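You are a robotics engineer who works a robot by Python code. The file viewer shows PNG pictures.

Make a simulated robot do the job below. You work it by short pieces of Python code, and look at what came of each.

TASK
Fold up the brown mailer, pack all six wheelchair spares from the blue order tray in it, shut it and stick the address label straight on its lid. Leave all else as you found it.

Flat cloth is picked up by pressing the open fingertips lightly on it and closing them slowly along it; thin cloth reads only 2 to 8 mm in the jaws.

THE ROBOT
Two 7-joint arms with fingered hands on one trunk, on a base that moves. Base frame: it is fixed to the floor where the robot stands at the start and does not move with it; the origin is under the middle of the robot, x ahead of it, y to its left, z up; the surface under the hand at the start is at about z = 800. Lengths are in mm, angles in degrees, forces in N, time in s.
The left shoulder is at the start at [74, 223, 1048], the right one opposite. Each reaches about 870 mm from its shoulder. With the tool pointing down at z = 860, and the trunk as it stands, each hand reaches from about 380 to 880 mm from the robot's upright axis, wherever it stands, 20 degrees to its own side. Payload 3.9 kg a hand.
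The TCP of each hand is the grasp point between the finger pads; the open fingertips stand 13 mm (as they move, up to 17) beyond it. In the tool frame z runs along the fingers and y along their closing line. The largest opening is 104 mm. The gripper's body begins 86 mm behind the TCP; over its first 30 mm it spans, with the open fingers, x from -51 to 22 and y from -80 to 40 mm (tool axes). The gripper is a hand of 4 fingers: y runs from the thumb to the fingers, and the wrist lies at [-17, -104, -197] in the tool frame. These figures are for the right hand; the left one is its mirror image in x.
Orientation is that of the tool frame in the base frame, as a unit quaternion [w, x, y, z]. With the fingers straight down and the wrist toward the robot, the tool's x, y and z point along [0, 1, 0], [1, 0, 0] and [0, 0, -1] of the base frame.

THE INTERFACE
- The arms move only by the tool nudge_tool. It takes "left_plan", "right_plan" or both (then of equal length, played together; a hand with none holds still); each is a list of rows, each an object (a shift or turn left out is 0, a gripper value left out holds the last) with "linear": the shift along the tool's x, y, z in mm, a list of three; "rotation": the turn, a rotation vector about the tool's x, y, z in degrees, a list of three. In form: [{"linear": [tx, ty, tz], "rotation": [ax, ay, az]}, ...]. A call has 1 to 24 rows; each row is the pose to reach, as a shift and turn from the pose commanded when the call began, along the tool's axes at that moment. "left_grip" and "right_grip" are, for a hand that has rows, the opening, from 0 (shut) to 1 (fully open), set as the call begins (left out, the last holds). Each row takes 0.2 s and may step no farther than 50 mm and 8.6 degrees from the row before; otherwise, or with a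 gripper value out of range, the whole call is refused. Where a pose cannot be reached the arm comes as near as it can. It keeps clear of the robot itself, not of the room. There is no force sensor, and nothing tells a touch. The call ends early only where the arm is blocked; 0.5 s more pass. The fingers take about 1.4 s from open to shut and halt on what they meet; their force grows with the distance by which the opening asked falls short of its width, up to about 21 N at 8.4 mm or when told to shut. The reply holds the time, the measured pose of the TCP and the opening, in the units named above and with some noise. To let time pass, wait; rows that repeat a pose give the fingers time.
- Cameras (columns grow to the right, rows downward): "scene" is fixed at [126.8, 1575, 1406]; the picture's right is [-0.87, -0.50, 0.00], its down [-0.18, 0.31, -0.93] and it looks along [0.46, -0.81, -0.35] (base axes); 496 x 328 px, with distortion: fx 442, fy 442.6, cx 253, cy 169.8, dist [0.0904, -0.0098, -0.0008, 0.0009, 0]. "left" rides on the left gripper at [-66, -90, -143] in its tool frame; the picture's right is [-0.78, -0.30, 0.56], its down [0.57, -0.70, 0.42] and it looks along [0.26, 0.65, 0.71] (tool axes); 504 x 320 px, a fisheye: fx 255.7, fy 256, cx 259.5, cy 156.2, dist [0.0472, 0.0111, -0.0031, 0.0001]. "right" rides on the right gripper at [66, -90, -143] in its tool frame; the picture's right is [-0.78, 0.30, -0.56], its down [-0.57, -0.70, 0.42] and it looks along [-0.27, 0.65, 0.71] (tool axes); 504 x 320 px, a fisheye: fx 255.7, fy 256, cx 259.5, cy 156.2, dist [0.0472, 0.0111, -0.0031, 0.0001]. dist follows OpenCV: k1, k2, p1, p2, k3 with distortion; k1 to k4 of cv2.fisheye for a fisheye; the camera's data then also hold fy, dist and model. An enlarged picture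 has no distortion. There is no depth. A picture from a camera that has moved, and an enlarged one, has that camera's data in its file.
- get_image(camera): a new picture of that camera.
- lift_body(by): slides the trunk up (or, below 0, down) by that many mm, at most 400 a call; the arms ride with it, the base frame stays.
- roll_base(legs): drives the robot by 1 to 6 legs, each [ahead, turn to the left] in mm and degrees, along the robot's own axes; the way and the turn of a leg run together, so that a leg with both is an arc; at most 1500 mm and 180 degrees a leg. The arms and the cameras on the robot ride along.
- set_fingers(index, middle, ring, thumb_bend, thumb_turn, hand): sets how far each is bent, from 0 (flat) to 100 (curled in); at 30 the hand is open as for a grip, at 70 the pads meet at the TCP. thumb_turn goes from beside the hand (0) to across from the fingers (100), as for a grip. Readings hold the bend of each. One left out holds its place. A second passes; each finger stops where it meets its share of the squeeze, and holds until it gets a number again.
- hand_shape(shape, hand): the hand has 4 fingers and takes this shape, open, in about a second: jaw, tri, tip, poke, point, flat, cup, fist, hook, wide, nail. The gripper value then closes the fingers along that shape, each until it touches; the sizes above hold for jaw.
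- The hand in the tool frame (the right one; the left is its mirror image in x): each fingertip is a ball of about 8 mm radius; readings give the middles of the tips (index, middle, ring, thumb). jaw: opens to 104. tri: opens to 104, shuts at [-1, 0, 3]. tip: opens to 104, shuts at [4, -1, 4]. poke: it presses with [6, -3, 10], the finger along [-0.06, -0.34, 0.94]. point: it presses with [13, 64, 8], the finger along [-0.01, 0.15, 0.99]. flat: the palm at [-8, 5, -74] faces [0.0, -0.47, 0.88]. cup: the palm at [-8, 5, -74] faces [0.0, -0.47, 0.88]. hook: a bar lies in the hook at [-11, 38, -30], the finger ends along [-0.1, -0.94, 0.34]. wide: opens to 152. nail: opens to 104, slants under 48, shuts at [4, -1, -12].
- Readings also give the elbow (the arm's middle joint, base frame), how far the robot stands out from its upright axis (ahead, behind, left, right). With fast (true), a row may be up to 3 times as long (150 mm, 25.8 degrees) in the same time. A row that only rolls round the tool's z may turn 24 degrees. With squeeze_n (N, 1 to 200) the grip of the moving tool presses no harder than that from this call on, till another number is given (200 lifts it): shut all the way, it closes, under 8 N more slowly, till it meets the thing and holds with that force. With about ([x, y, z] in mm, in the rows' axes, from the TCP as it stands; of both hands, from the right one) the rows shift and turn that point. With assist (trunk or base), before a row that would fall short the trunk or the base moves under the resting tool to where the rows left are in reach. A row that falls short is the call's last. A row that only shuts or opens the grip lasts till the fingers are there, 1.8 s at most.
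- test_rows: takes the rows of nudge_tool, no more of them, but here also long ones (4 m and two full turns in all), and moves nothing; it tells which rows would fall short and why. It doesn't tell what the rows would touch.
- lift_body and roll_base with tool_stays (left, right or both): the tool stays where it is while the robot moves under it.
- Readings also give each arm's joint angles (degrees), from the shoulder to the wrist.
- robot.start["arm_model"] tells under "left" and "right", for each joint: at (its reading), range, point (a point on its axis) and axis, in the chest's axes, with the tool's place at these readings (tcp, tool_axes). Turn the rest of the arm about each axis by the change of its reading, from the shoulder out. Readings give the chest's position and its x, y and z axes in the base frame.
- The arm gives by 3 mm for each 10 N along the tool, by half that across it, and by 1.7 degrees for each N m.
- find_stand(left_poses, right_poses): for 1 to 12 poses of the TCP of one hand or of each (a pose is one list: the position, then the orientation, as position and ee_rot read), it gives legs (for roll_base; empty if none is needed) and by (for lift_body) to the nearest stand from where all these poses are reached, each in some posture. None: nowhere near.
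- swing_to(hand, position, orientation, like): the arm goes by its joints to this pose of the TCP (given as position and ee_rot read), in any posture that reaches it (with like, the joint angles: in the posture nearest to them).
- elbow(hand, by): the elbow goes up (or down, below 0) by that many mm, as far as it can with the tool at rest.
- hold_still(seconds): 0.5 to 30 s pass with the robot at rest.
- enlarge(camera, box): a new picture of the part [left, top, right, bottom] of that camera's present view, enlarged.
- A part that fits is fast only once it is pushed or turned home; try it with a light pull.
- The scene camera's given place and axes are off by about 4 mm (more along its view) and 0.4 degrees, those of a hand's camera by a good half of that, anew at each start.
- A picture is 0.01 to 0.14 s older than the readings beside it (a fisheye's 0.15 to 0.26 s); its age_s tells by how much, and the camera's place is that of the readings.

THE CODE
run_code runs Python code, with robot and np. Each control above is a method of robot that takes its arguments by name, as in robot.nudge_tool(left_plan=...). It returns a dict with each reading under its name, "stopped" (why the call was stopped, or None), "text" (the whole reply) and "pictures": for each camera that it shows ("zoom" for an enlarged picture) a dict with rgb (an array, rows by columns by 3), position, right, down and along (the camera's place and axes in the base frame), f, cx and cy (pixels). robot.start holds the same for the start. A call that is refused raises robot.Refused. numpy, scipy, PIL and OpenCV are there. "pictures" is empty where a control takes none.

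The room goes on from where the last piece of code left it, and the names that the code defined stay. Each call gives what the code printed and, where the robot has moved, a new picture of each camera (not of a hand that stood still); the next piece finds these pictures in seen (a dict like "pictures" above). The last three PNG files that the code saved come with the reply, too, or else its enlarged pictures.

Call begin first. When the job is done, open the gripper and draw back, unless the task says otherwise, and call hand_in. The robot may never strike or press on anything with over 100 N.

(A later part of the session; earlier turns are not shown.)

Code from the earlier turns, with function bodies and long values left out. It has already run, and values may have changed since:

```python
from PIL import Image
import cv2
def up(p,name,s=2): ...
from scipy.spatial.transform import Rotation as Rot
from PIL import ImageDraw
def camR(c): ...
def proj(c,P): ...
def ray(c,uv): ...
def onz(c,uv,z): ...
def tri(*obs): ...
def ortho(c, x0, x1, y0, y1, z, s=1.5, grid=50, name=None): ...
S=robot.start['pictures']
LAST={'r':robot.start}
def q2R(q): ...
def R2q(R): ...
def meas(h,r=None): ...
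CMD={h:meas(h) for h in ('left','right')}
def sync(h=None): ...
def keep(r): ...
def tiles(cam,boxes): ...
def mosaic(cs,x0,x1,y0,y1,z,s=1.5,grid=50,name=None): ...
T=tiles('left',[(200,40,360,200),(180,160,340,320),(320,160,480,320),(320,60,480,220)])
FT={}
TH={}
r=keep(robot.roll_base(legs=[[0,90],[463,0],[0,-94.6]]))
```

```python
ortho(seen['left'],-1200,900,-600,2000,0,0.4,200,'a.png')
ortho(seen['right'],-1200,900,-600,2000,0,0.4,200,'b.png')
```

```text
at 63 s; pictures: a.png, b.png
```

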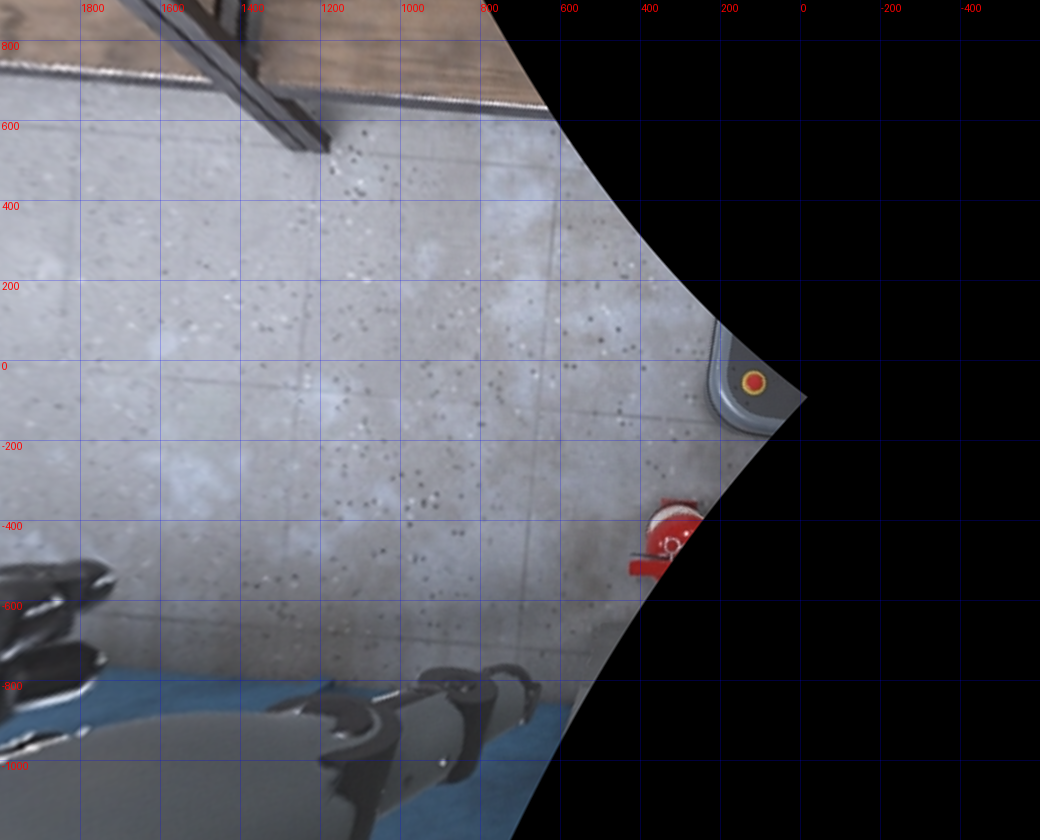

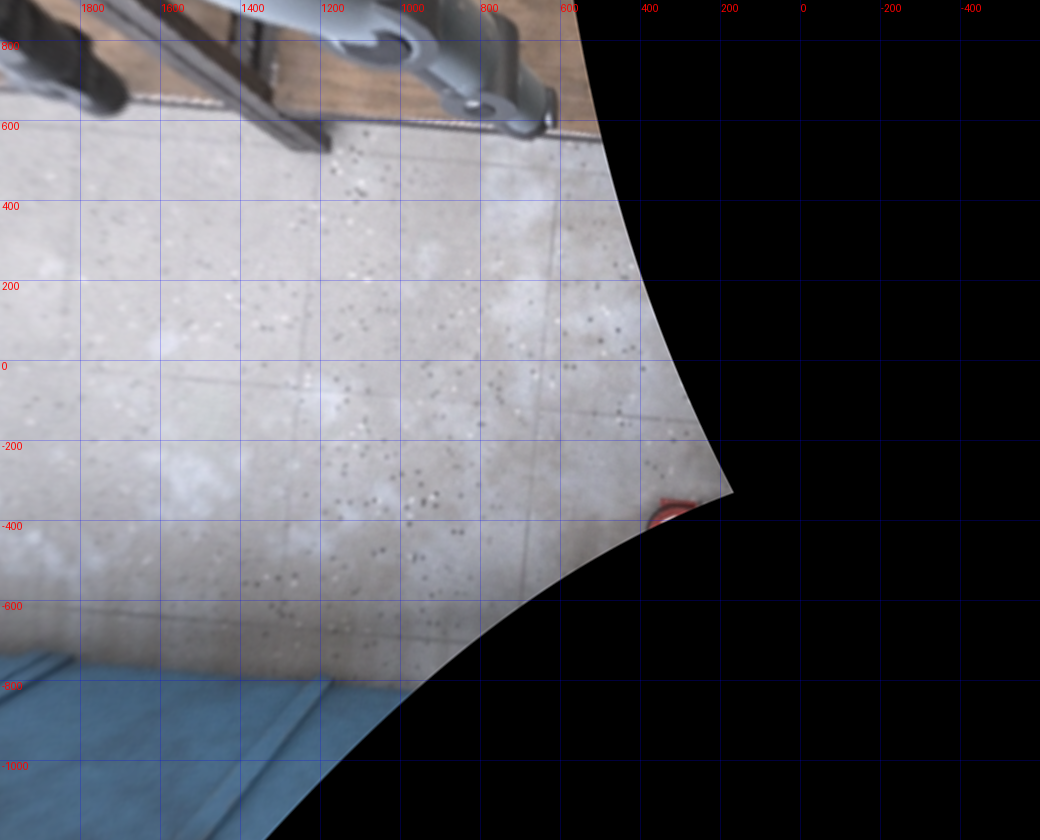

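```python
from scipy.optimize import least_squares
AM=robot.start['arm_model']
def chest(r=None):
    r=r or LAST['r']; return np.array(r['chest position'],float),np.array(r['chest axes'],float).T
def fk_c(h,q):
    m=AM[h]; R=np.eye(3); t=np.zeros(3); pts=[]; axs=[]
    for i in range(7):
        a=np.array(m['axis'][i]); a=a/np.linalg.norm(a); p=np.array(m['point'][i])
        pts.append(R@p+t); axs.append(R@a)
        th=np.radians(q[i]-m['at'][i]); K=np.array([[0,-a[2],a[1]],[a[2],0,-a[0]],[-a[1],a[0],0]])
        Ri=np.eye(3)+np.sin(th)*K+(1-np.cos(th))*K@K
        t=R@(p-Ri@p)+t; R=R@Ri
    return R@np.array(m['tcp'])+t,R@np.array(m['tool_axes']).T,np.array(pts),np.array(axs)
def fk(h,q,ch=None):
    c,C=ch or chest(); p,R,pts,_=fk_c(h,q); return C@p+c,C@R,pts@C.T+c
def ik(h,p,R,q0=None,ch=None,w=0.02):
    c,C=ch or chest(); pc=C.T@(np.array(p)-c); Rc=C.T@R
    rg=np.array(AM[h]['range']); lo=rg[:,0]+2; hi=rg[:,1]-2
    q0=np.clip(np.array(LAST['r'][h+'_joint angles'] if q0 is None else q0,float),lo+.01,hi-.01)
    def f(q):
        a,B,_,_=fk_c(h,q); return np.r_[a-pc,np.degrees(Rot.from_matrix(B@Rc.T).as_rotvec())*3,w*(q-q0)]
    def J(q):
        a,B,pts,axs=fk_c(h,q); k=np.pi/180
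        return np.vstack([np.cross(axs,a-pts).T*k,axs.T*3,w*np.eye(7)])
    s=least_squares(f,q0,jac=J,bounds=(lo,hi),max_nfev=60); e=f(s.x)
    return s.x,np.linalg.norm(e[:3]),np.linalg.norm(e[3:6])/3
for h in ('left','right'):
    p,R,pts=fk(h,LAST['r'][h+'_joint angles']); print(p,meas(h)[0],np.degrees(Rot.from_matrix(R@meas(h)[1].T).magnitude()))
def rotm(axis,deg):
    a=np.array(axis,float); return Rot.from_rotvec(a/np.linalg.norm(a)*np.radians(deg)).as_matrix()
def interp(a,b,t):
    return a[0]+(b[0]-a[0])*t, a[1]@Rot.from_rotvec(Rot.from_matrix(a[1].T@b[1]).as_rotvec()*t).as_matrix()
def nsteps(a,b,step,ang):
    return max(1,int(np.ceil(max(np.linalg.norm(b[0]-a[0])/step,np.degrees(Rot.from_matrix(a[1].T@b[1]).magnitude())/ang)-1e-6)))
def rows_of(base,poses):
    return [{'linear':[float(x) for x in base[1].T@(p-base[0])],'rotation':[float(x) for x in np.degrees(Rot.from_matrix(base[1].T@R).as_rotvec())]} for p,R in poses]
def path(left=None,right=None,step=30,ang=7,lg=None,rg=None,quiet=False,**kw):
    """left/right: lists of (pos,R) waypoints in the base frame (equal length if both)"""
    W={h:[(np.array(p,float),np.array(R,float)) for p,R in w] for h,w in (('left',left),('right',right)) if w is not None}
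    n=len(next(iter(W.values()))); P={h:[] for h in W}; prev={h:CMD[h] for h in W}
    for i in range(n):
        k=max(nsteps(prev[h],W[h][i],step,ang) for h in W)
        for h in W:
            P[h]+=[interp(prev[h],W[h][i],(j+1)/k) for j in range(k)]; prev[h]=W[h][i]
    N=len(next(iter(P.values()))); i=0; r=None
    while i<N:
        j=min(N,i+22); a=dict(kw)
        for h in W: a[h+'_plan']=rows_of(CMD[h],P[h][i:j])
        if i==0:
            if lg is not None: a['left_grip']=lg
            if rg is not None: a['right_grip']=rg
        r=keep(robot.nudge_tool(**a))
        bad=bool(r.get('stopped')) or 'short' in r['text']
        for h in W: CMD[h]=P[h][j-1]
        if bad:
            print([l for l in r['text'].split('\n') if ':' not in l[:28] or 'short' in l or 'stop' in l])
            for h in W: CMD[h]=meas(h)
            raise RuntimeError('move stopped/short')
        i=j
    if not quiet:
        for h in W:
            p,R=meas(h); print(h,'at',p,'err',p-CMD[h][0],'ang %.1f'%np.degrees(Rot.from_matrix(R@CMD[h][1].T).magnitude()),'grip',r[h+'_grip_width'],'q',np.round(r[h+'_joint angles']))
    return r
def move(h,p=None,R=None,g=None,**kw):
    p=CMD[h][0] if p is None else p; R=CMD[h][1] if R is None else R
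    return path(**{h:[(p,R)],('lg' if h=='left' else 'rg'):g},**kw)
c,C=chest()
Rdown=np.array([[0,1,0],[1,0,0],[0,0,-1.]]).T
print(ik('left',c+C@[520,150,0],C@Rdown))
r=move('left',c+C@[520,170,-40],C@Rdown)
print(r['text'])
```

```text
[-318.7  467.1 1201.5] [-318.   467.8 1202.5] 0.036397833631243395
[  91.3  596.  1191.5] [  90.   596.4 1191.2] 0.09234025952507016
(array([  58.8,   54. ,  -22.1,  127.7,   61.5, -113. ,   61.8]), np.float64(0.009725768608759079), np.float64(0.0061066719641710955))
STOPPED: stopped in row 3 (left hand): the arm was blocked; the commanded pose is now the measured one
["left joints allow a turn about the tool's z of: [110.0, -140.0]", 'trunk travel left (down, up): [-649.0, 291.0]', 'stopped in row 3 (left hand): the arm was blocked; the commanded pose is now the measured one']
Traceback (most recent call last):
  File "code9", line 71, in <module>
    r=move('left',c+C@[520,170,-40],C@Rdown)
  File "code9", line 67, in move
    return path(**{h:[(p,R)],('lg' if h=='left' else 'rg'):g},**kw)
  File "code9", line 59, in path
    raise RuntimeError('move stopped/short')
RuntimeError: move stopped/short
at 64 s; pictures: scene, left
```

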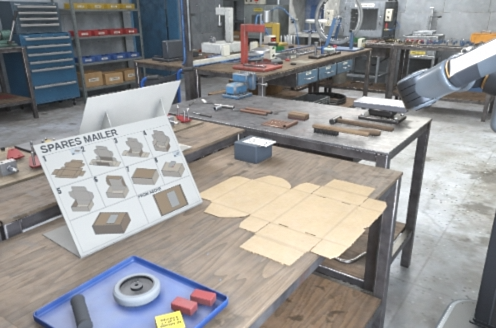

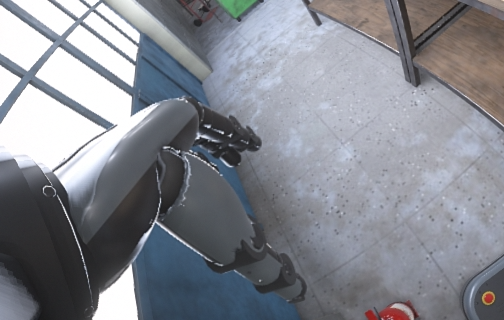

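```python
print(LAST['r']['text'])
```

```text
t: 64.1
left_position: [-291.4, 476.7, 1198.0]
left_ee_rot: [-0.001, 0.076, 0.997, -0.001]
left_grip_width: 103.9
left_shape: jaw
left_bend: [30.0, 30.0, 30.0, 30.0, 98.0]
left_fingertips: [[-12.7, 58.8, 3.3], [11.2, 60.4, 3.7], [34.6, 59.9, -0.6], [0.1, -59.7, 1.4]]
left_joint angles: [9.3, 72.2, 35.3, 135.2, 81.6, -106.1, 36.8]
left_elbow: [-476.7, 195.1, 1129.8]
right_position: [92.9, 595.3, 1192.6]
right_ee_rot: [0.0, 0.075, 0.997, -0.001]
right_grip_width: 98.2
right_shape: nail
right_bend: [32.0, 93.0, 95.0, 29.0, 97.0]
right_fingertips: [[11.7, 58.3, 3.6], [-11.0, -4.5, -46.6], [-30.5, -6.4, -53.3], [-0.1, -60.5, 1.4]]
right_joint angles: [76.7, 29.6, -39.9, 99.5, 46.7, -108.8, 63.1]
right_elbow: [326.0, 328.7, 1183.8]
left joints allow a turn about the tool's z of: [110.0, -140.0]
trunk travel left (down, up): [-649.0, 291.0]
robot x, y, heading: [1.2, 0.5, 81.1]
stands out: [672.0, 243.0, 577.0, 344.0]
chest position: [1.9, 0.6, 1196.6]
chest axes: [[0.1514, 0.9885, -0.0012], [-0.9885, 0.1514, 0.0013], [0.0015, 0.001, 1.0]]
stopped in row 3 (left hand): the arm was blocked; the commanded pose is now the measured one
at 64 s; pictures: none, as the robot has not moved
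```

```python
r=keep(robot.roll_base(legs=[[0,-45]])); sync(); print(r['text'])
```

```text
t: 66.7
left_position: [127.8, 545.0, 1197.4]
left_ee_rot: [0.0, 0.45, 0.893, -0.001]
left_grip_width: 103.9
left_shape: jaw
left_bend: [30.0, 30.0, 30.0, 30.0, 98.0]
left_fingertips: [[-12.7, 58.8, 3.3], [11.2, 60.4, 3.7], [34.6, 59.9, -0.6], [0.1, -59.7, 1.4]]
left_joint angles: [9.4, 72.2, 35.3, 135.1, 81.7, -106.1, 36.8]
left_elbow: [-198.0, 475.7, 1130.8]
right_position: [484.3, 358.1, 1191.0]
right_ee_rot: [0.001, 0.451, 0.892, -0.001]
right_grip_width: 98.2
right_shape: nail
right_bend: [32.0, 93.0, 95.0, 29.0, 97.0]
right_fingertips: [[11.7, 58.3, 3.6], [-11.0, -4.5, -46.6], [-30.5, -6.4, -53.3], [-0.1, -60.5, 1.4]]
right_joint angles: [76.6, 29.5, -39.9, 99.5, 46.7, -108.8, 63.0]
right_elbow: [463.7, 1.9, 1184.0]
trunk travel left (down, up): [-649.0, 291.0]
robot x, y, heading: [-0.5, 0.1, 36.6]
stands out: [670.0, 239.0, 579.0, 342.0]
chest position: [0.0, 0.4, 1195.9]
chest axes: [[0.8049, 0.5934, 0.0], [-0.5934, 0.8049, -0.0006], [-0.0004, 0.0005, 1.0]]
at 67 s; pictures: scene, right, left
```

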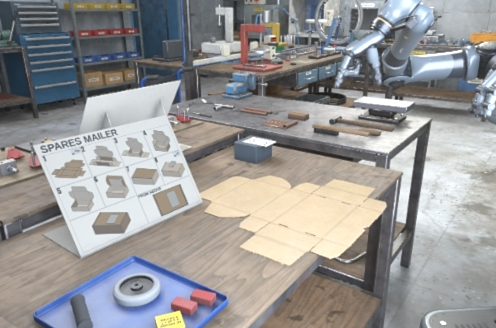

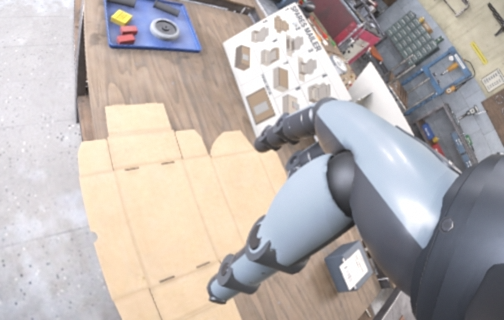

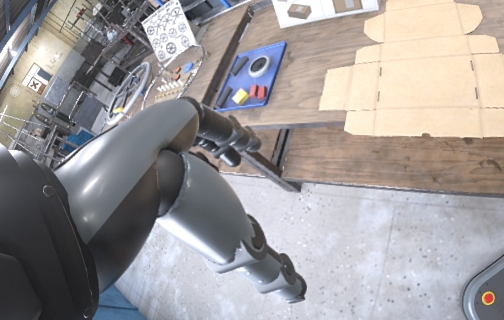

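```python
A=tiles('right',[(95,0,215,70),(70,90,220,220),(80,190,230,320)])
B=tiles('left',[(205,35,295,115),(310,20,430,140),(390,0,504,140)])
up(A[0],'a.png'); up(B[0],'b.png')
mosaic([seen['left'],B[1],B[2]],370,980,100,730,802,1.7,50,'c.png')
```

```text
at 67 s; pictures: a.png, b.png, c.png
```

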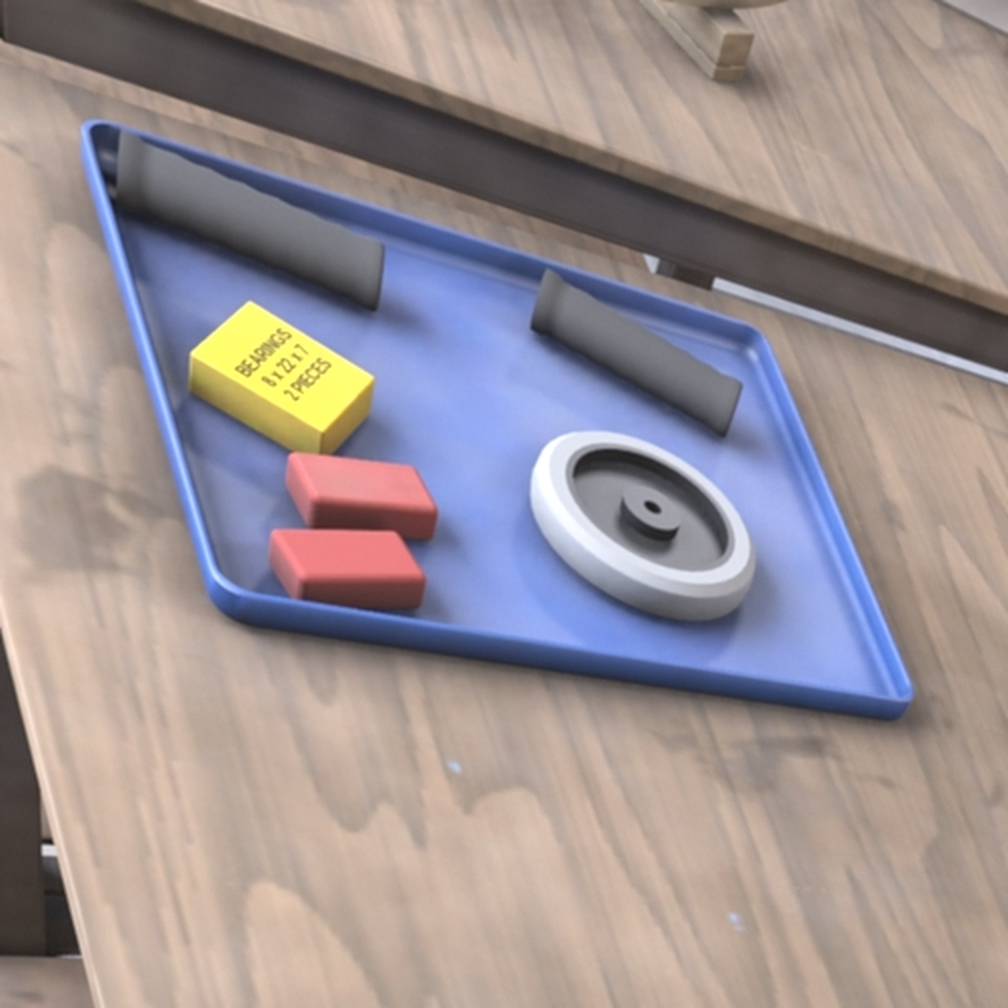

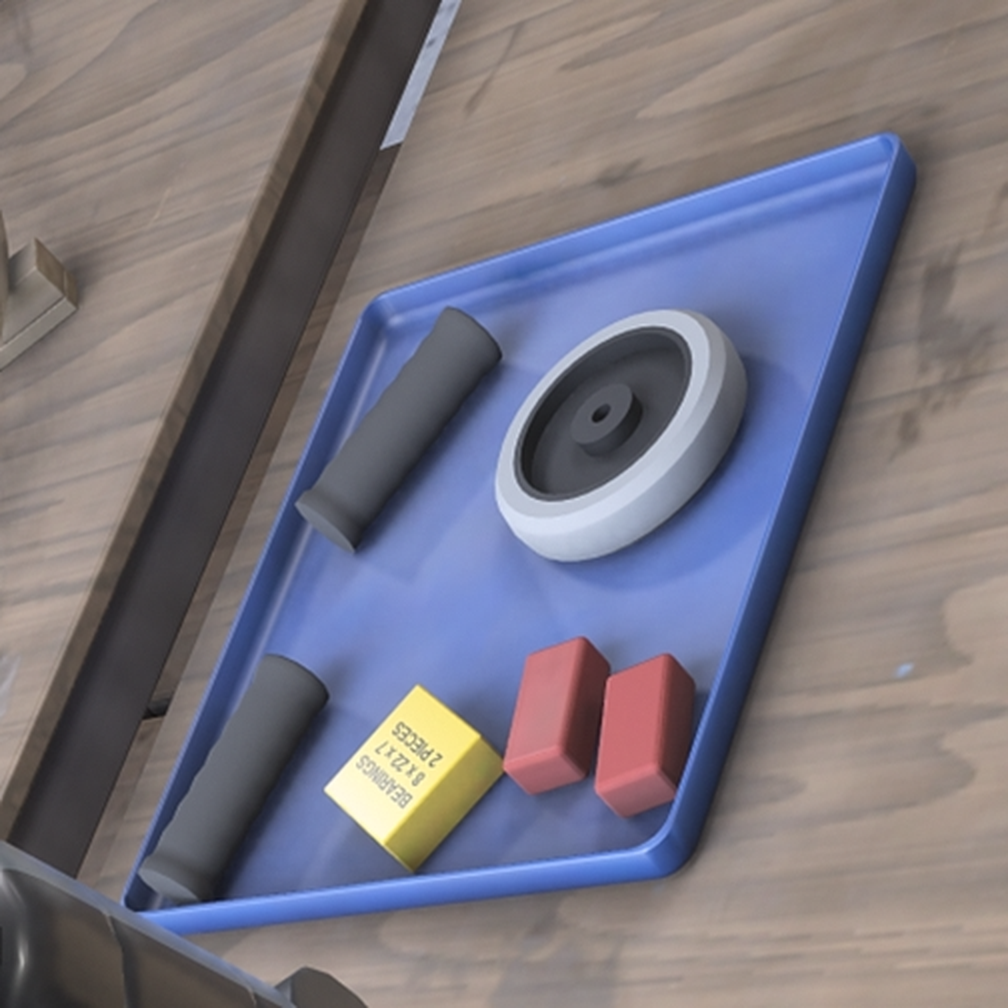

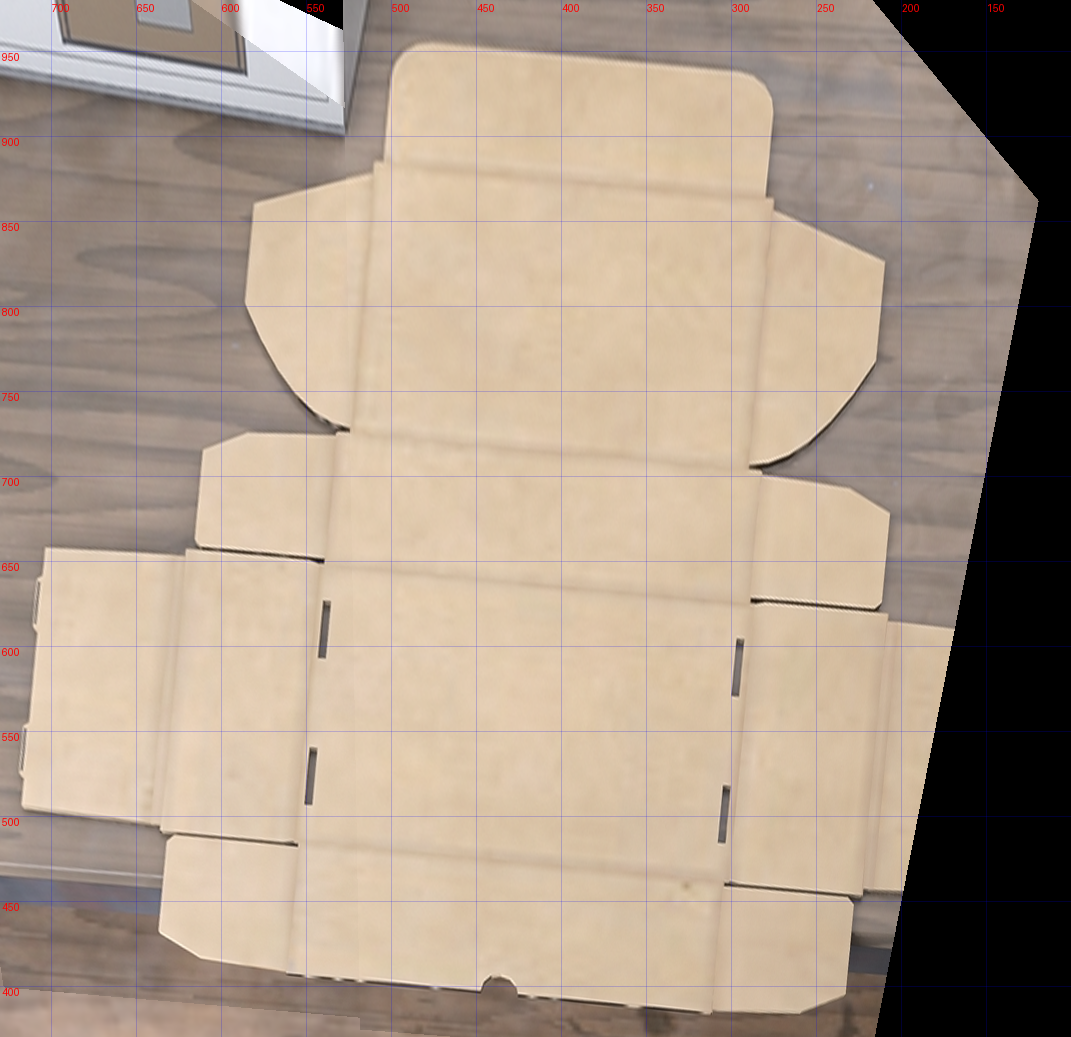

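```python
c,C=chest()
r=move('left',c+C@[560,260,-150],C@Rdown)
r=keep(robot.elbow(hand='left',by=-120)); sync()
print(r['stands out'],r['left_elbow'],r['left_joint angles'])
```

```text
left at [ 296.5  541.  1047.2] err [-0.  -0.9  1.5] ang 0.2 grip 103.9 q [ 30.  72. -22. 127.  54. -81.  51.]
[671.0, 239.0, 480.0, 343.0] [-64.0, 451.5, 1021.3] [25.3, 42.0, -8.1, 124.4, 35.9, -100.4, 34.4]
at 70 s; pictures: scene, left
```

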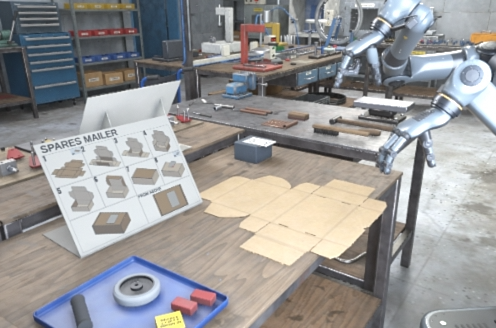

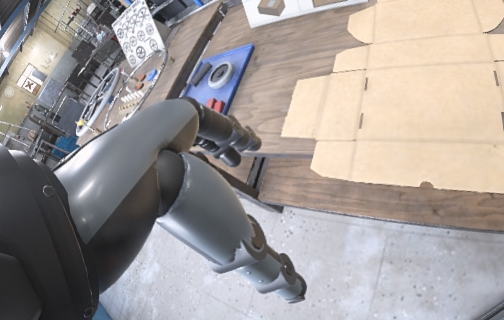

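```python
r=keep(robot.roll_base(legs=[[0,44.0],[472,0]])); print(r['robot x, y, heading'])
if not r['stopped']:
    hd=r['robot x, y, heading'][2]
    r=keep(robot.roll_base(legs=[[0,-5.4-hd]])); print(r['robot x, y, heading'])
sync(); print(r['stands out'])
```

```text
[71.2, 479.7, 81.7]
[76.4, 475.9, -5.8]
[670.0, 240.0, 481.0, 342.0]
at 80 s; pictures: scene, right, left
```

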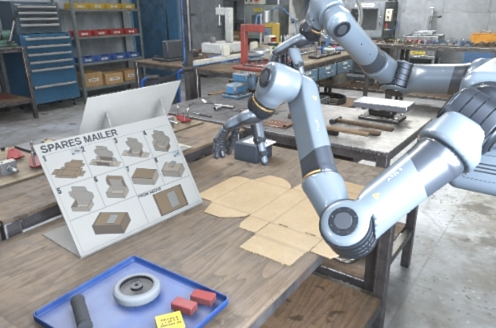

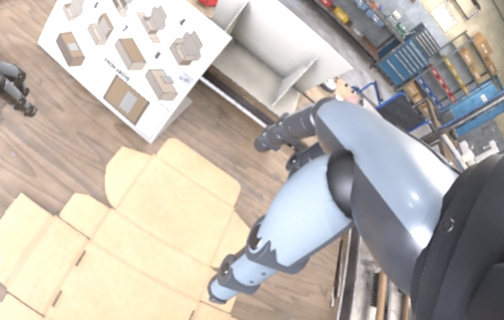

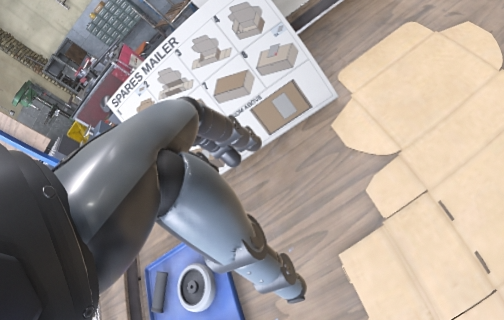

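```python
zb=robot.enlarge(camera='left',box=[215,35,335,155])['pictures']['zoom']; up(zb,'a.png')
r=keep(robot.roll_base(legs=[[-100,0]])); sync(); print(r['robot x, y, heading'])
WO=np.array([554.6,421.6,800.]); WR=rotm([0,0,1],-5.4)
def w2b(p): return np.asarray(p,float)@WR.T+WO
def b2w(p): return (np.asarray(p,float)-WO)@WR
def wmosaic(cs,u0,u1,v0,v1,w,s=1.5,grid=50,name=None):
    cs2=[]
    for c in cs:
        d=dict(c); d['position']=b2w(c['position'])
        for k in ('right','down','along'): d[k]=np.array(c[k])@WR
        cs2.append(d)
    return mosaic(cs2,u0,u1,v0,v1,w,s,grid,name)
wmosaic([B[1],B[2]],-180,420,-310,310,3,1.7,20,'b.png')
```

```text
[-32.1, 489.2, -5.7]
at 82 s; pictures: scene, right, left, a.png, b.png
```

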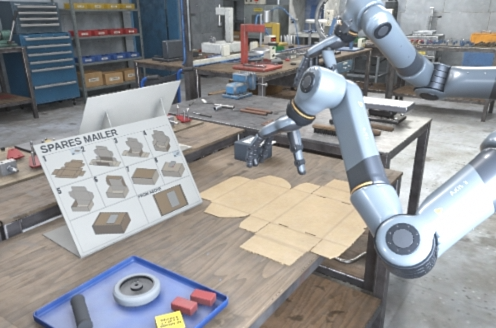

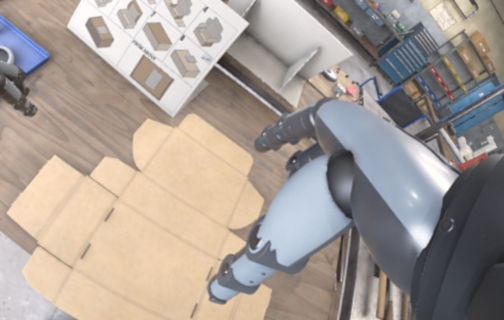

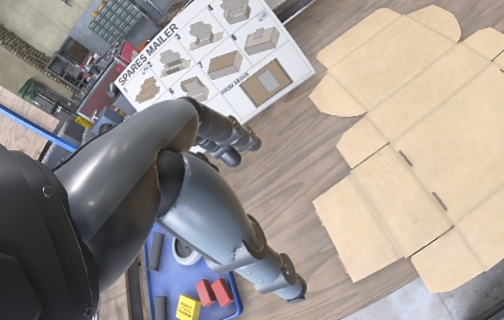

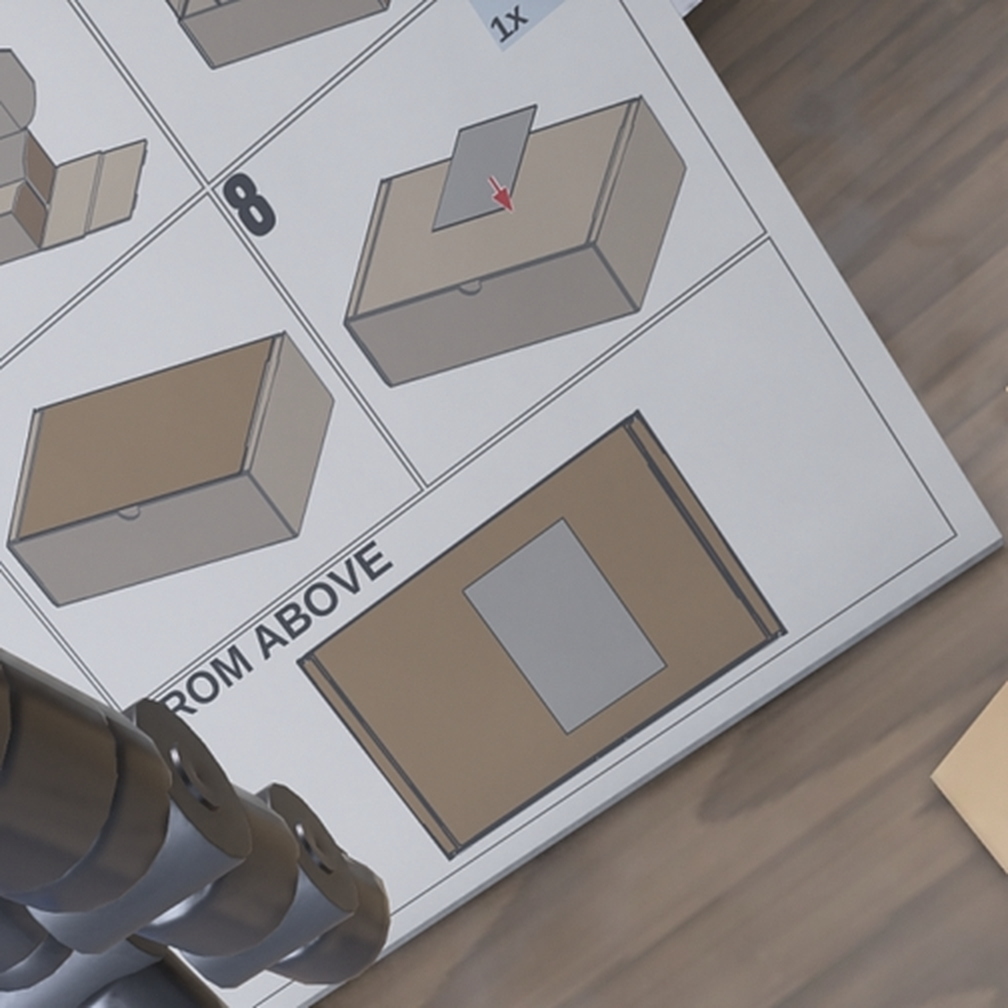

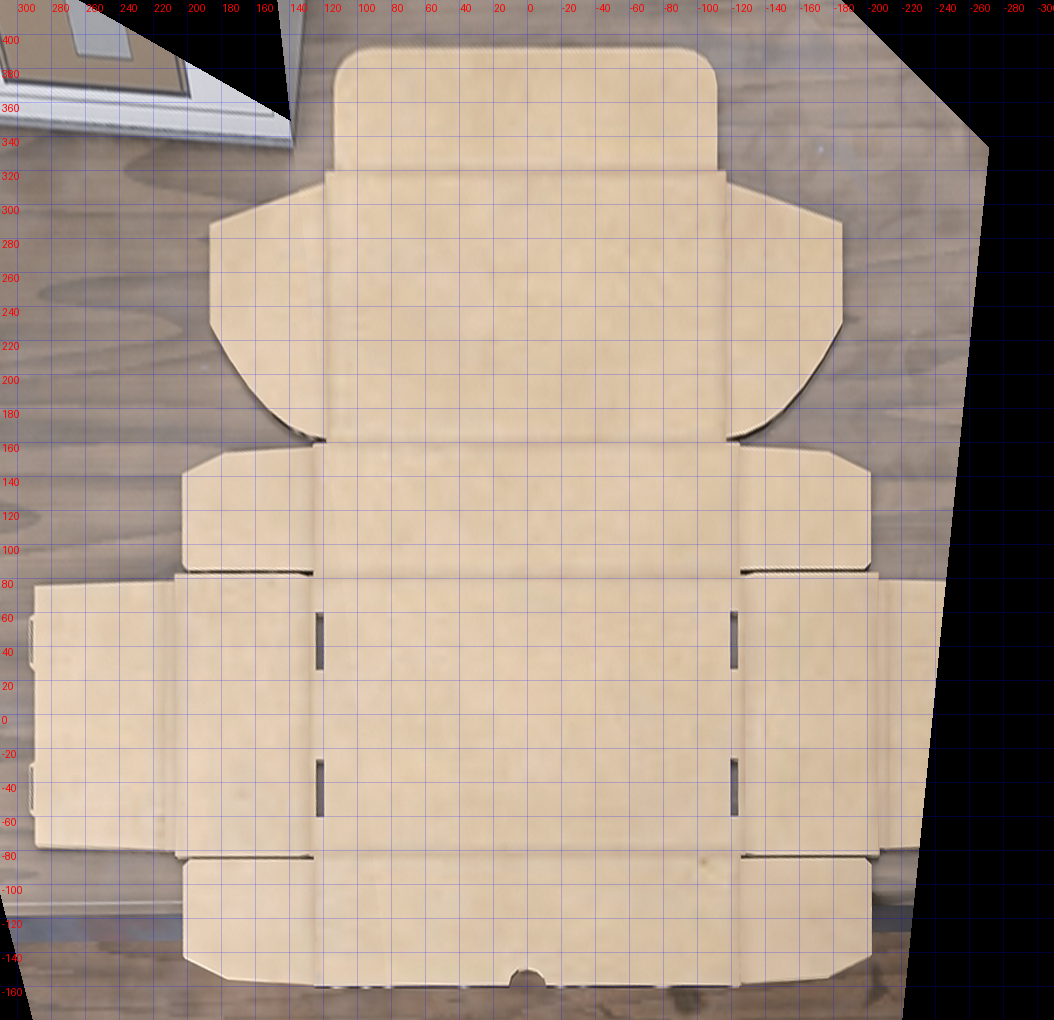

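```python
def Tm(R=np.eye(3),t=(0,0,0)):
    M=np.eye(4); M[:3,:3]=R; M[:3,3]=t; return M
def hinge(p,axis,deg):
    R=rotm(axis,deg); p=np.array(p,float); return Tm(R,p-R@p)
BOX=dict(u=0,v=0,yaw=0,w=0,pitch=0,roll=0,f=0,b=0,lid=0,tuck=0,efl=0,efr=0,ebl=0,ebr=0,sl=0,sr=0,pl=0,pr=0,il=0,ir=0,dl=0,dr=0)
def panels(s=None,zt=1.5):
    s={**BOX,**(s or {})}; h=1.5
    M0=Tm(rotm([0,0,1],s['yaw'])@rotm([0,1,0],s['pitch'])@rotm([1,0,0],s['roll']),(s['u'],s['v'],s['w']))
    M={'base':M0}; O={'base':[(-82,-128.5),(-82,128.5),(82,128.5),(82,-128.5)]}
    M['f']=M0@hinge((-82,0,h),(0,1,0),s['f']); O['f']=[(-82,-125),(-160,-125),(-160,-11),(-150,0),(-160,11),(-160,125),(-82,125)]
    M['b']=M0@hinge((82,0,h),(0,-1,0),s['b']); O['b']=[(82,-125),(160,-125),(160,125),(82,125)]
    M['lid']=M['b']@hinge((160,0,h),(0,-1,0),s['lid']); O['lid']=[(160,-117.5),(319.5,-117.5),(319.5,117.5),(160,117.5)]
    M['tuck']=M['lid']@hinge((319,0,h),(0,-1,0),s['tuck']); O['tuck']=[(319,-112.5),(368,-112.5),(385,-105),(392,-90),(392,90),(385,105),(368,112.5),(319,112.5)]
    for k,g in (('l',1),('r',-1)):
        for n,e,par in (('ef',-1,'f'),('eb',1,'b')):
            M[n+k]=M[par]@hinge((0,124.5*g,h),(g,0,0),s[n+k]); O[n+k]=[(e*a,g*b) for a,b in [(84.5,125),(84.5,199),(88,202.5),(142,202.5),(154.5,177),(158,125)]]
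        M['s'+k]=M0@hinge((0,128.5*g,h),(g,0,0),s['s'+k]); O['s'+k]=[(a,g*b) for a,b in [(-83,128.5),(-83,207),(83,207),(83,128.5)]]
        M['p'+k]=M['s'+k]@hinge((0,207*g,h),(g,0,0),s['p'+k]); O['p'+k]=[(a,g*b) for a,b in [(-80,207),(-80,214),(80,214),(80,207)]]
        M['i'+k]=M['p'+k]@hinge((0,214*g,h),(g,0,0),s['i'+k]); O['i'+k]=[(a,g*b) for a,b in [(-80,214),(-77,290),(-59,290),(-58,293),(-29,293),(-28,290),(28,290),(29,293),(58,293),(59,290),(77,290),(80,214)]]
        M['d'+k]=M['lid']@hinge((0,116.5*g,h),(g,0,0),s['d'+k]); O['d'+k]=[(a,g*b) for a,b in [(162,117.5),(168,137),(180,153),(200,169),(230,186),(288.5,186),(313,117.5)]]
    P={k:(np.c_[np.array(O[k],float),np.full(len(O[k]),zt),np.ones(len(O[k]))]@M[k].T)[:,:3] for k in O}
    return M,P
def ppt(name,u,v,z=1.5,s=None): return (panels(s)[0][name]@[u,v,z,1])[:3]
def overlay(c,name,s=None,k=2,pts=None,only=None,zt=1.5):
    im=Image.fromarray(c['rgb']); im=im.resize((int(im.width*k),int(im.height*k)),Image.LANCZOS); d=ImageDraw.Draw(im,'RGBA')
    if s is not False:
      for n,P in panels(s,zt)[1].items():
        if only and n not in only: continue
        for a,b in zip(P,np.roll(P,-1,0)):
            uv=(proj(c,w2b(np.linspace(a,b,8)))+.5)*k
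            if np.abs(uv).max()<5000: d.line([tuple(x) for x in uv],fill=(255,0,0,170),width=1)
    for p in (pts if pts is not None else []):
        x,y=(proj(c,w2b(p))+.5)*k; d.ellipse([x-3,y-3,x+3,y+3],outline=(0,255,0,255))
    im.save(name)
def look(cam,pts,name=None,pad=10,k=2,s=False,mark=None,only=None):
    c=robot.get_image(camera=cam)['pictures'][cam]; uv=proj(c,w2b(np.array(pts,float))); H,W=c['rgb'].shape[:2]
    a=uv.min(0)-pad; b=uv.max(0)+pad
    box=[int(max(0,a[0])),int(max(0,a[1])),int(min(W,b[0])),int(min(H,b[1]))]
    z=robot.enlarge(camera=cam,box=box)['pictures']['zoom']
    if name: overlay(z,name,s,k,mark,only)
    return z
def px(c,x,y,k=2): return (c,(x/k-.5,y/k-.5))
def wtri(*obs):
    P,e=tri(*obs); return b2w(P),e
def tips(h,r=None):
    r=r or LAST['r']; p,R=meas(h,r); return b2w(np.array(r[h+'_fingertips'])@R.T+p)
zs=robot.enlarge(camera='scene',box=[235,70,345,185])['pictures']['zoom']; overlay(zs,'a.png',False,2,tips('left'))
ZL=look('left',[(-160,300,0),(90,300,0),(300,190,0),(-160,0,0),(160,0,0)],'b.png',s={})
ZR=look('right',[(-160,300,0),(90,300,0),(300,190,0),(-160,0,0),(160,0,0)],'c.png',s={})
```

```text
at 82 s; pictures: a.png, b.png, c.png
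```

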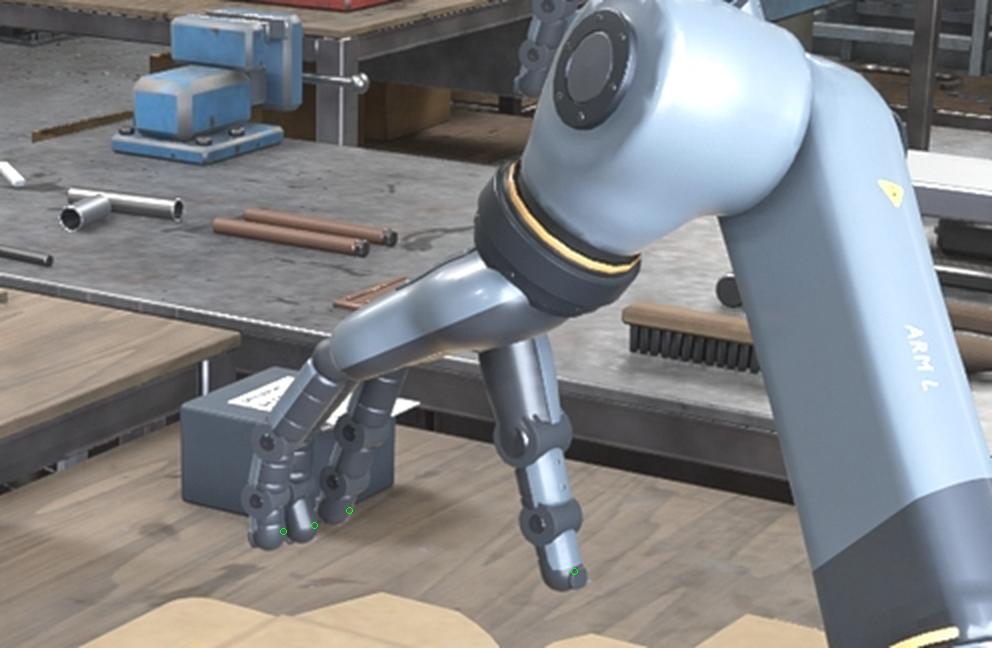

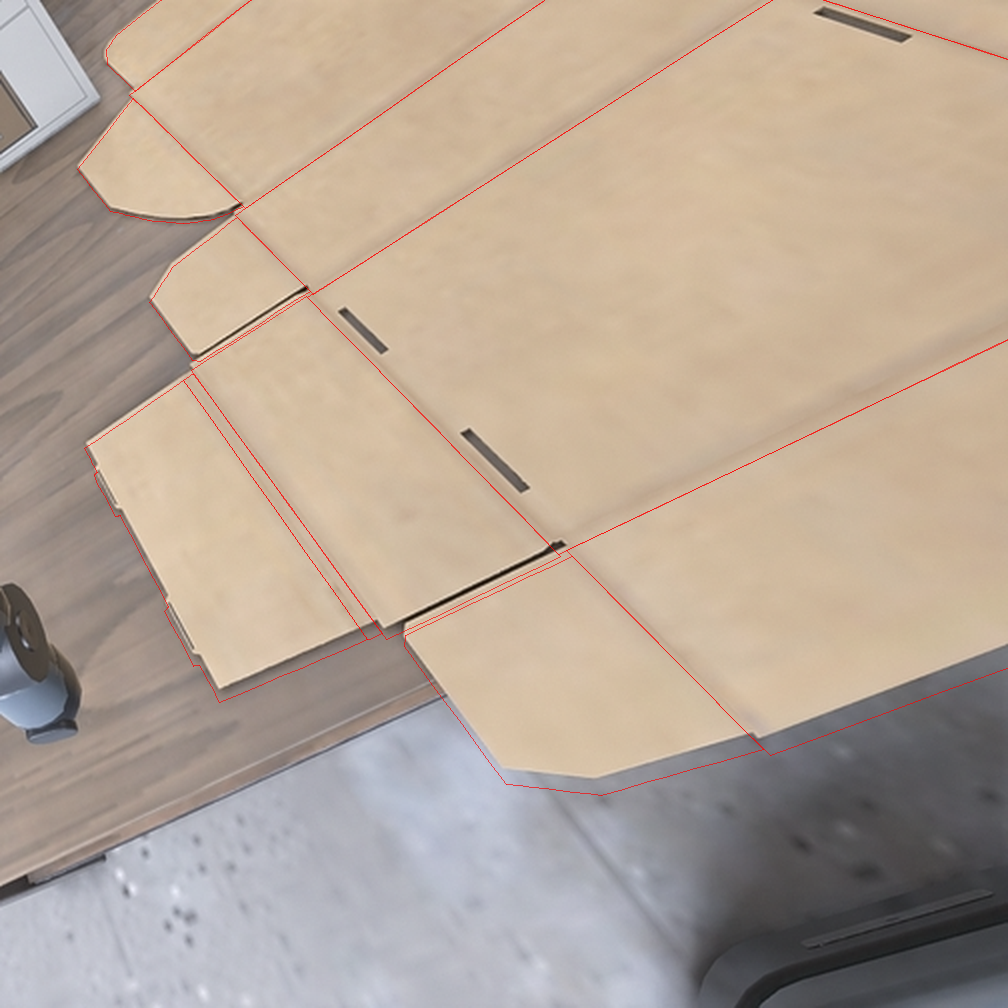

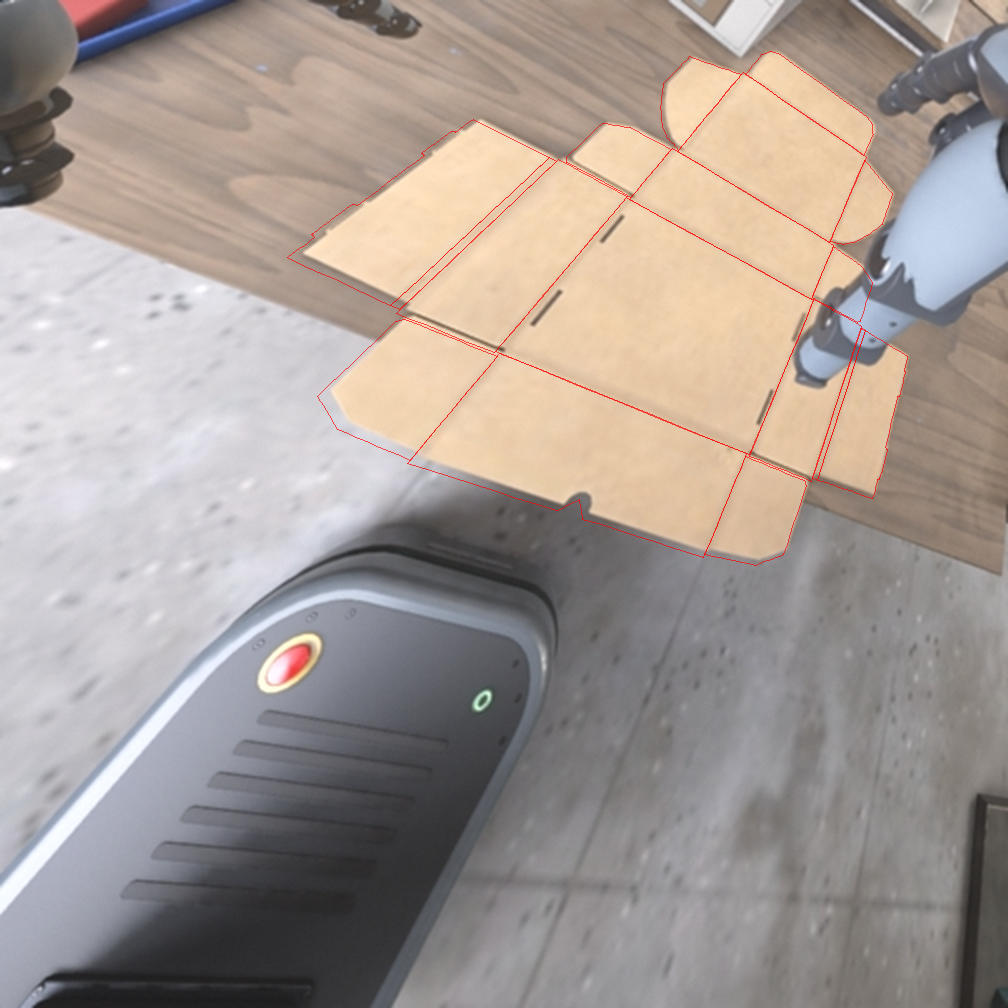

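```python
def fit(obs,keys,s0=None,verbose=True):
    """obs: (cam,x,y (in k=2 picture),panel,u,v,z)"""
    s0=dict(s0 or {})
    def f(x):
        M=panels({**s0,**dict(zip(keys,x))})[0]; e=[]
        for c,X,Y,n,u,v,z in obs:
            P=w2b((M[n]@[u,v,z,1])[:3]); d=ray(c,(X/2-.5,Y/2-.5)); q=P-np.array(c['position']); e+=list(q-d*(q@d))
        return np.array(e)
    x0=[{**BOX,**s0}[k] for k in keys]
    s=least_squares(lambda x:np.r_[f(x),1e-3*(x-x0)],x0); out={**s0,**{k:round(float(x),1) for k,x in zip(keys,s.x)}}
    if verbose: print({k:out[k] for k in keys},'res',np.linalg.norm(f(s.x).reshape(-1,3),axis=1))
    return out
oL=[(ZL,220,689,'il',-77,290,3),(ZL,504,768,'efl',-142,202.5,3),(ZL,760,738,'f',-160,125,3),(ZL,87,441,'il',77,290,3),(ZL,80,168,'dl',288.5,186,3),(ZL,133,93,'lid',319.5,117.5,3),(ZL,523,490,'base',-60,121.5,3),(ZL,343,309,'base',60,121.5,3),(ZL,908,37,'base',-60+87,-121.5,3)]
oL=oL[:-1]
oR=[(ZR,302,254,'il',-77,290,3),(ZR,331,390,'efl',-142,202.5,3),(ZR,419,459,'f',-160,125,3),(ZR,705,552,'f',-160,-125,3),(ZR,873,495,'ir',-77,-290,3),(ZR,907,356,'ir',77,-290,3),(ZR,479,121,'il',77,290,3),(ZR,692,59,'dl',288.5,186,3)]
fit(oL,['u','v','yaw','w']); fit(oR,['u','v','yaw','w']); fit(oL+oR,['u','v','yaw','w'])
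print(b2w(ZL['position']),b2w(ZR['position']))
for a,b in zip(oL[:5],[oR[0],oR[1],oR[2],oR[6],oR[7]]): print(a[3:],wtri(px(*a[:3]),px(*b[:3])))
```

```text
{'u': 5.0, 'v': -2.8, 'yaw': -0.1, 'w': -5.9} res [0.4 1.  0.6 0.6 1.3 0.7 0.9 1. ]
{'u': 3.2, 'v': -2.5, 'yaw': -0.1, 'w': -7.6} res [1.7 0.9 1.9 0.8 0.8 0.8 1.  0.8]
{'u': 3.9, 'v': -2.6, 'yaw': -0.2, 'w': -6.4} res [0.9 0.9 0.7 1.3 1.2 0.7 1.7 2.  0.8 0.3 2.2 1.3 0.2 1.6 2.  2.1]
[-117.4  200.3  390.7] [-73.8  74.2 535.5]
('il', -77, 290, 3) (array([-71.4, 287.4,  -2.4]), [0.0, 0.0])
('efl', -142, 202.5, 3) (array([-137.2,  199.6,    0.3]), [0.3, 0.3])
('f', -160, 125, 3) (array([-156.6,  121.4,   -6.7]), [0.8, 0.8])
('il', 77, 290, 3) (array([ 77.8, 284.6,   5.8]), [1.0, 1.0])
('dl', 288.5, 186, 3) (array([290. , 183.2,  -1.6]), [0.8, 0.8])
at 82 s; pictures: none, as the robot has not moved
```

```python
def Rw(yaw=0,tilt=0,side=0,roll=0):
    # work-frame tool orientation: yaw about w, tilt>0 points the fingers forward, side>0 points them to the left, roll about tool z
    return rotm([0,0,1],yaw)@rotm([1,0,0],side)@rotm([0,1,0],-tilt)@Rdown@rotm([0,0,1],roll)
def Wp(p,R,pt=(0,0,0)): return (w2b(np.array(p,float)-R@np.array(pt,float)),WR@R)
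def wcmd(h): return b2w(CMD[h][0]),WR.T@CMD[h][1]
def wmove(h,p=None,R=None,pt=(0,0,0),**kw):
    p0,R0=wcmd(h); R=R0 if R is None else R; p=p0+R0@np.array(pt,float) if p is None else p
    return move(h,*Wp(p,R,pt),**kw)
def chk(h,p,R,pt=(0,0,0),q0=None,ch=None):
    q,e1,e2=ik(h,*Wp(p,R,pt),q0=q0,ch=ch); el=b2w(fk(h,q,ch)[2][3]); print(h,np.round(p),'q',np.round(q),'err %.1f %.1f'%(e1,e2),'elbow',np.round(el)); return q
VIEWS=[]
def grab(h):
    r=keep(robot.hold_still(seconds=0.5)); c=robot.get_image(camera=h)['pictures'][h]
    VIEWS.append((h,c,tips(h))); return c
print(wcmd('left')[0],wcmd('right')[0],b2w(chest()[0]))
PL=[((-20,260,250),Rw(0)),((0,200,130),Rw(-35)),((30,280,150),Rw(-70,0,0)),((-60,250,120),Rw(20,15,-15)),((-80,220,250),Rw(0,-15,-20))]
for p,R in PL: chk('left',p,R)
PR=[((p[0],-p[1],p[2]),np.diag([1,-1,1])@R@np.diag([-1,1,1])) for p,R in PL]
for p,R in PR: chk('right',p,R)
```

```text
[-26.  268.1 245.1] [ 15.8   8.1 391.9] [-586.3   11.5  397.9]
left [-20 260 250] q [  27.   42.   -9.  123.   35. -101.   35.] err 0.0 0.0 elbow [-358.  409.  221.]
left [  0 200 130] q [ 22.  38. -16. 112.  47. -79.   1.] err 0.0 0.0 elbow [-378.  394.  194.]
left [ 30 280 150] q [ 35.  36.  -2.  87.  70. -96. -48.] err 0.0 0.0 elbow [-322.  380.  228.]
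left [-60 250 120] q [ -7.  29. -18. 130.  -7. -70.  59.] err 0.0 0.0 elbow [-522.  365.  139.]
left [-80 220 250] q [  25.   33.    2.  126.   56. -112.   42.] err 0.0 0.0 elbow [-363.  381.  194.]
right [ -20 -260  250] q [ 26.  51. -10. 123.  43. -95.  38.] err 0.0 0.0 elbow [-376. -422.  249.]
right [   0 -200  130] q [ 25.  52. -24. 112.  57. -69.   6.] err 0.0 0.0 elbow [-384. -423.  245.]
right [  30 -280  150] q [ 36.  42.  -7.  85.  77. -92. -50.] err 0.0 0.0 elbow [-329. -385.  250.]
right [ -60 -250  120] q [ -6.  43. -19. 131.  -1. -66.  69.] err 0.0 0.0 elbow [-522. -403.  179.]
right [ -80 -220  250] q [  24.   35.    4.  124.   58. -111.   40.] err 0.0 0.0 elbow [-371. -370.  199.]
at 82 s; pictures: none, as the robot has not moved
```

```python
r=keep(robot.hand_shape(shape='jaw',hand='right'))
wmove('right',*PR[0]); wmove('left',*PL[0])
for a,b in zip(PL,PR):
    path(left=[Wp(*a)],right=[Wp(*b)]); grab('left'); grab('right')
ims=[wmosaic([c],-200,450,-450,450,0,0.5,0) for h,c,t in VIEWS]
W,H=ims[0].size; im=Image.new('RGB',(W*4,H*3))
for i,x in enumerate(ims): im.paste(x,((i%4)*W,(i//4)*H))
im.save('a.png')
```

```text
right at [ 508.7  164.4 1049.9] err [-1.5 -0.2 -0.1] ang 0.1 grip 103.9 q [ 30.  70. -20. 125.  55. -82.  48.]
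left at [ 558.1  680.5 1052.6] err [-1.1 -1.8  2.6] ang 0.3 grip 103.9 q [  28.   42.  -10.  123.   36. -102.   36.]
left at [ 557.7  681.1 1051.9] err [-1.5 -1.2  1.9] ang 0.3 grip 103.9 q [  28.   42.  -10.  123.   36. -101.   36.]
right at [ 508.3  164.5 1050.3] err [-1.9 -0.1  0.3] ang 0.2 grip 103.9 q [ 30.  70. -20. 125.  55. -82.  48.]
left at [571.9 617.9 933.8] err [-1.5 -2.8  3.8] ang 0.1 grip 103.9 q [ 23.  39. -18. 113.  48. -79.   3.]
right at [532.8 221.3 930. ] err [-3.  -1.2  0. ] ang 0.2 grip 103.9 q [ 29.  61. -31. 113.  62. -62.  10.]
left at [609.2 696.3 951.4] err [-1.6 -1.2  1.4] ang 0.2 grip 103.9 q [ 36.  45. -11.  88.  80. -89. -46.]
right at [555.7 141.6 951.7] err [-2.4  1.6  1.7] ang 0.3 grip 103.9 q [ 42.  59. -27.  85.  96. -78. -49.]
left at [517.1 675.2 921.9] err [-1.3 -0.9  1.9] ang 0.4 grip 103.9 q [ -7.  17. -15. 130. -10. -70.  49.]
right at [471.  178.  921.4] err [-0.3 -0.4  1.4] ang 0.2 grip 103.9 q [ -6.  43. -19. 131.  -0. -66.  69.]
left at [ 495.3  646.8 1052.4] err [-0.4 -1.4  2.4] ang 0.4 grip 103.9 q [  26.   29.    3.  125.   52. -115.   40.]
right at [ 452.8  209.2 1050.2] err [-1.5 -0.9  0.2] ang 0.2 grip 103.9 q [ 22.  55.  -2. 125.  72. -96.  46.]
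at 100 s; pictures: scene, right, left, a.png
```

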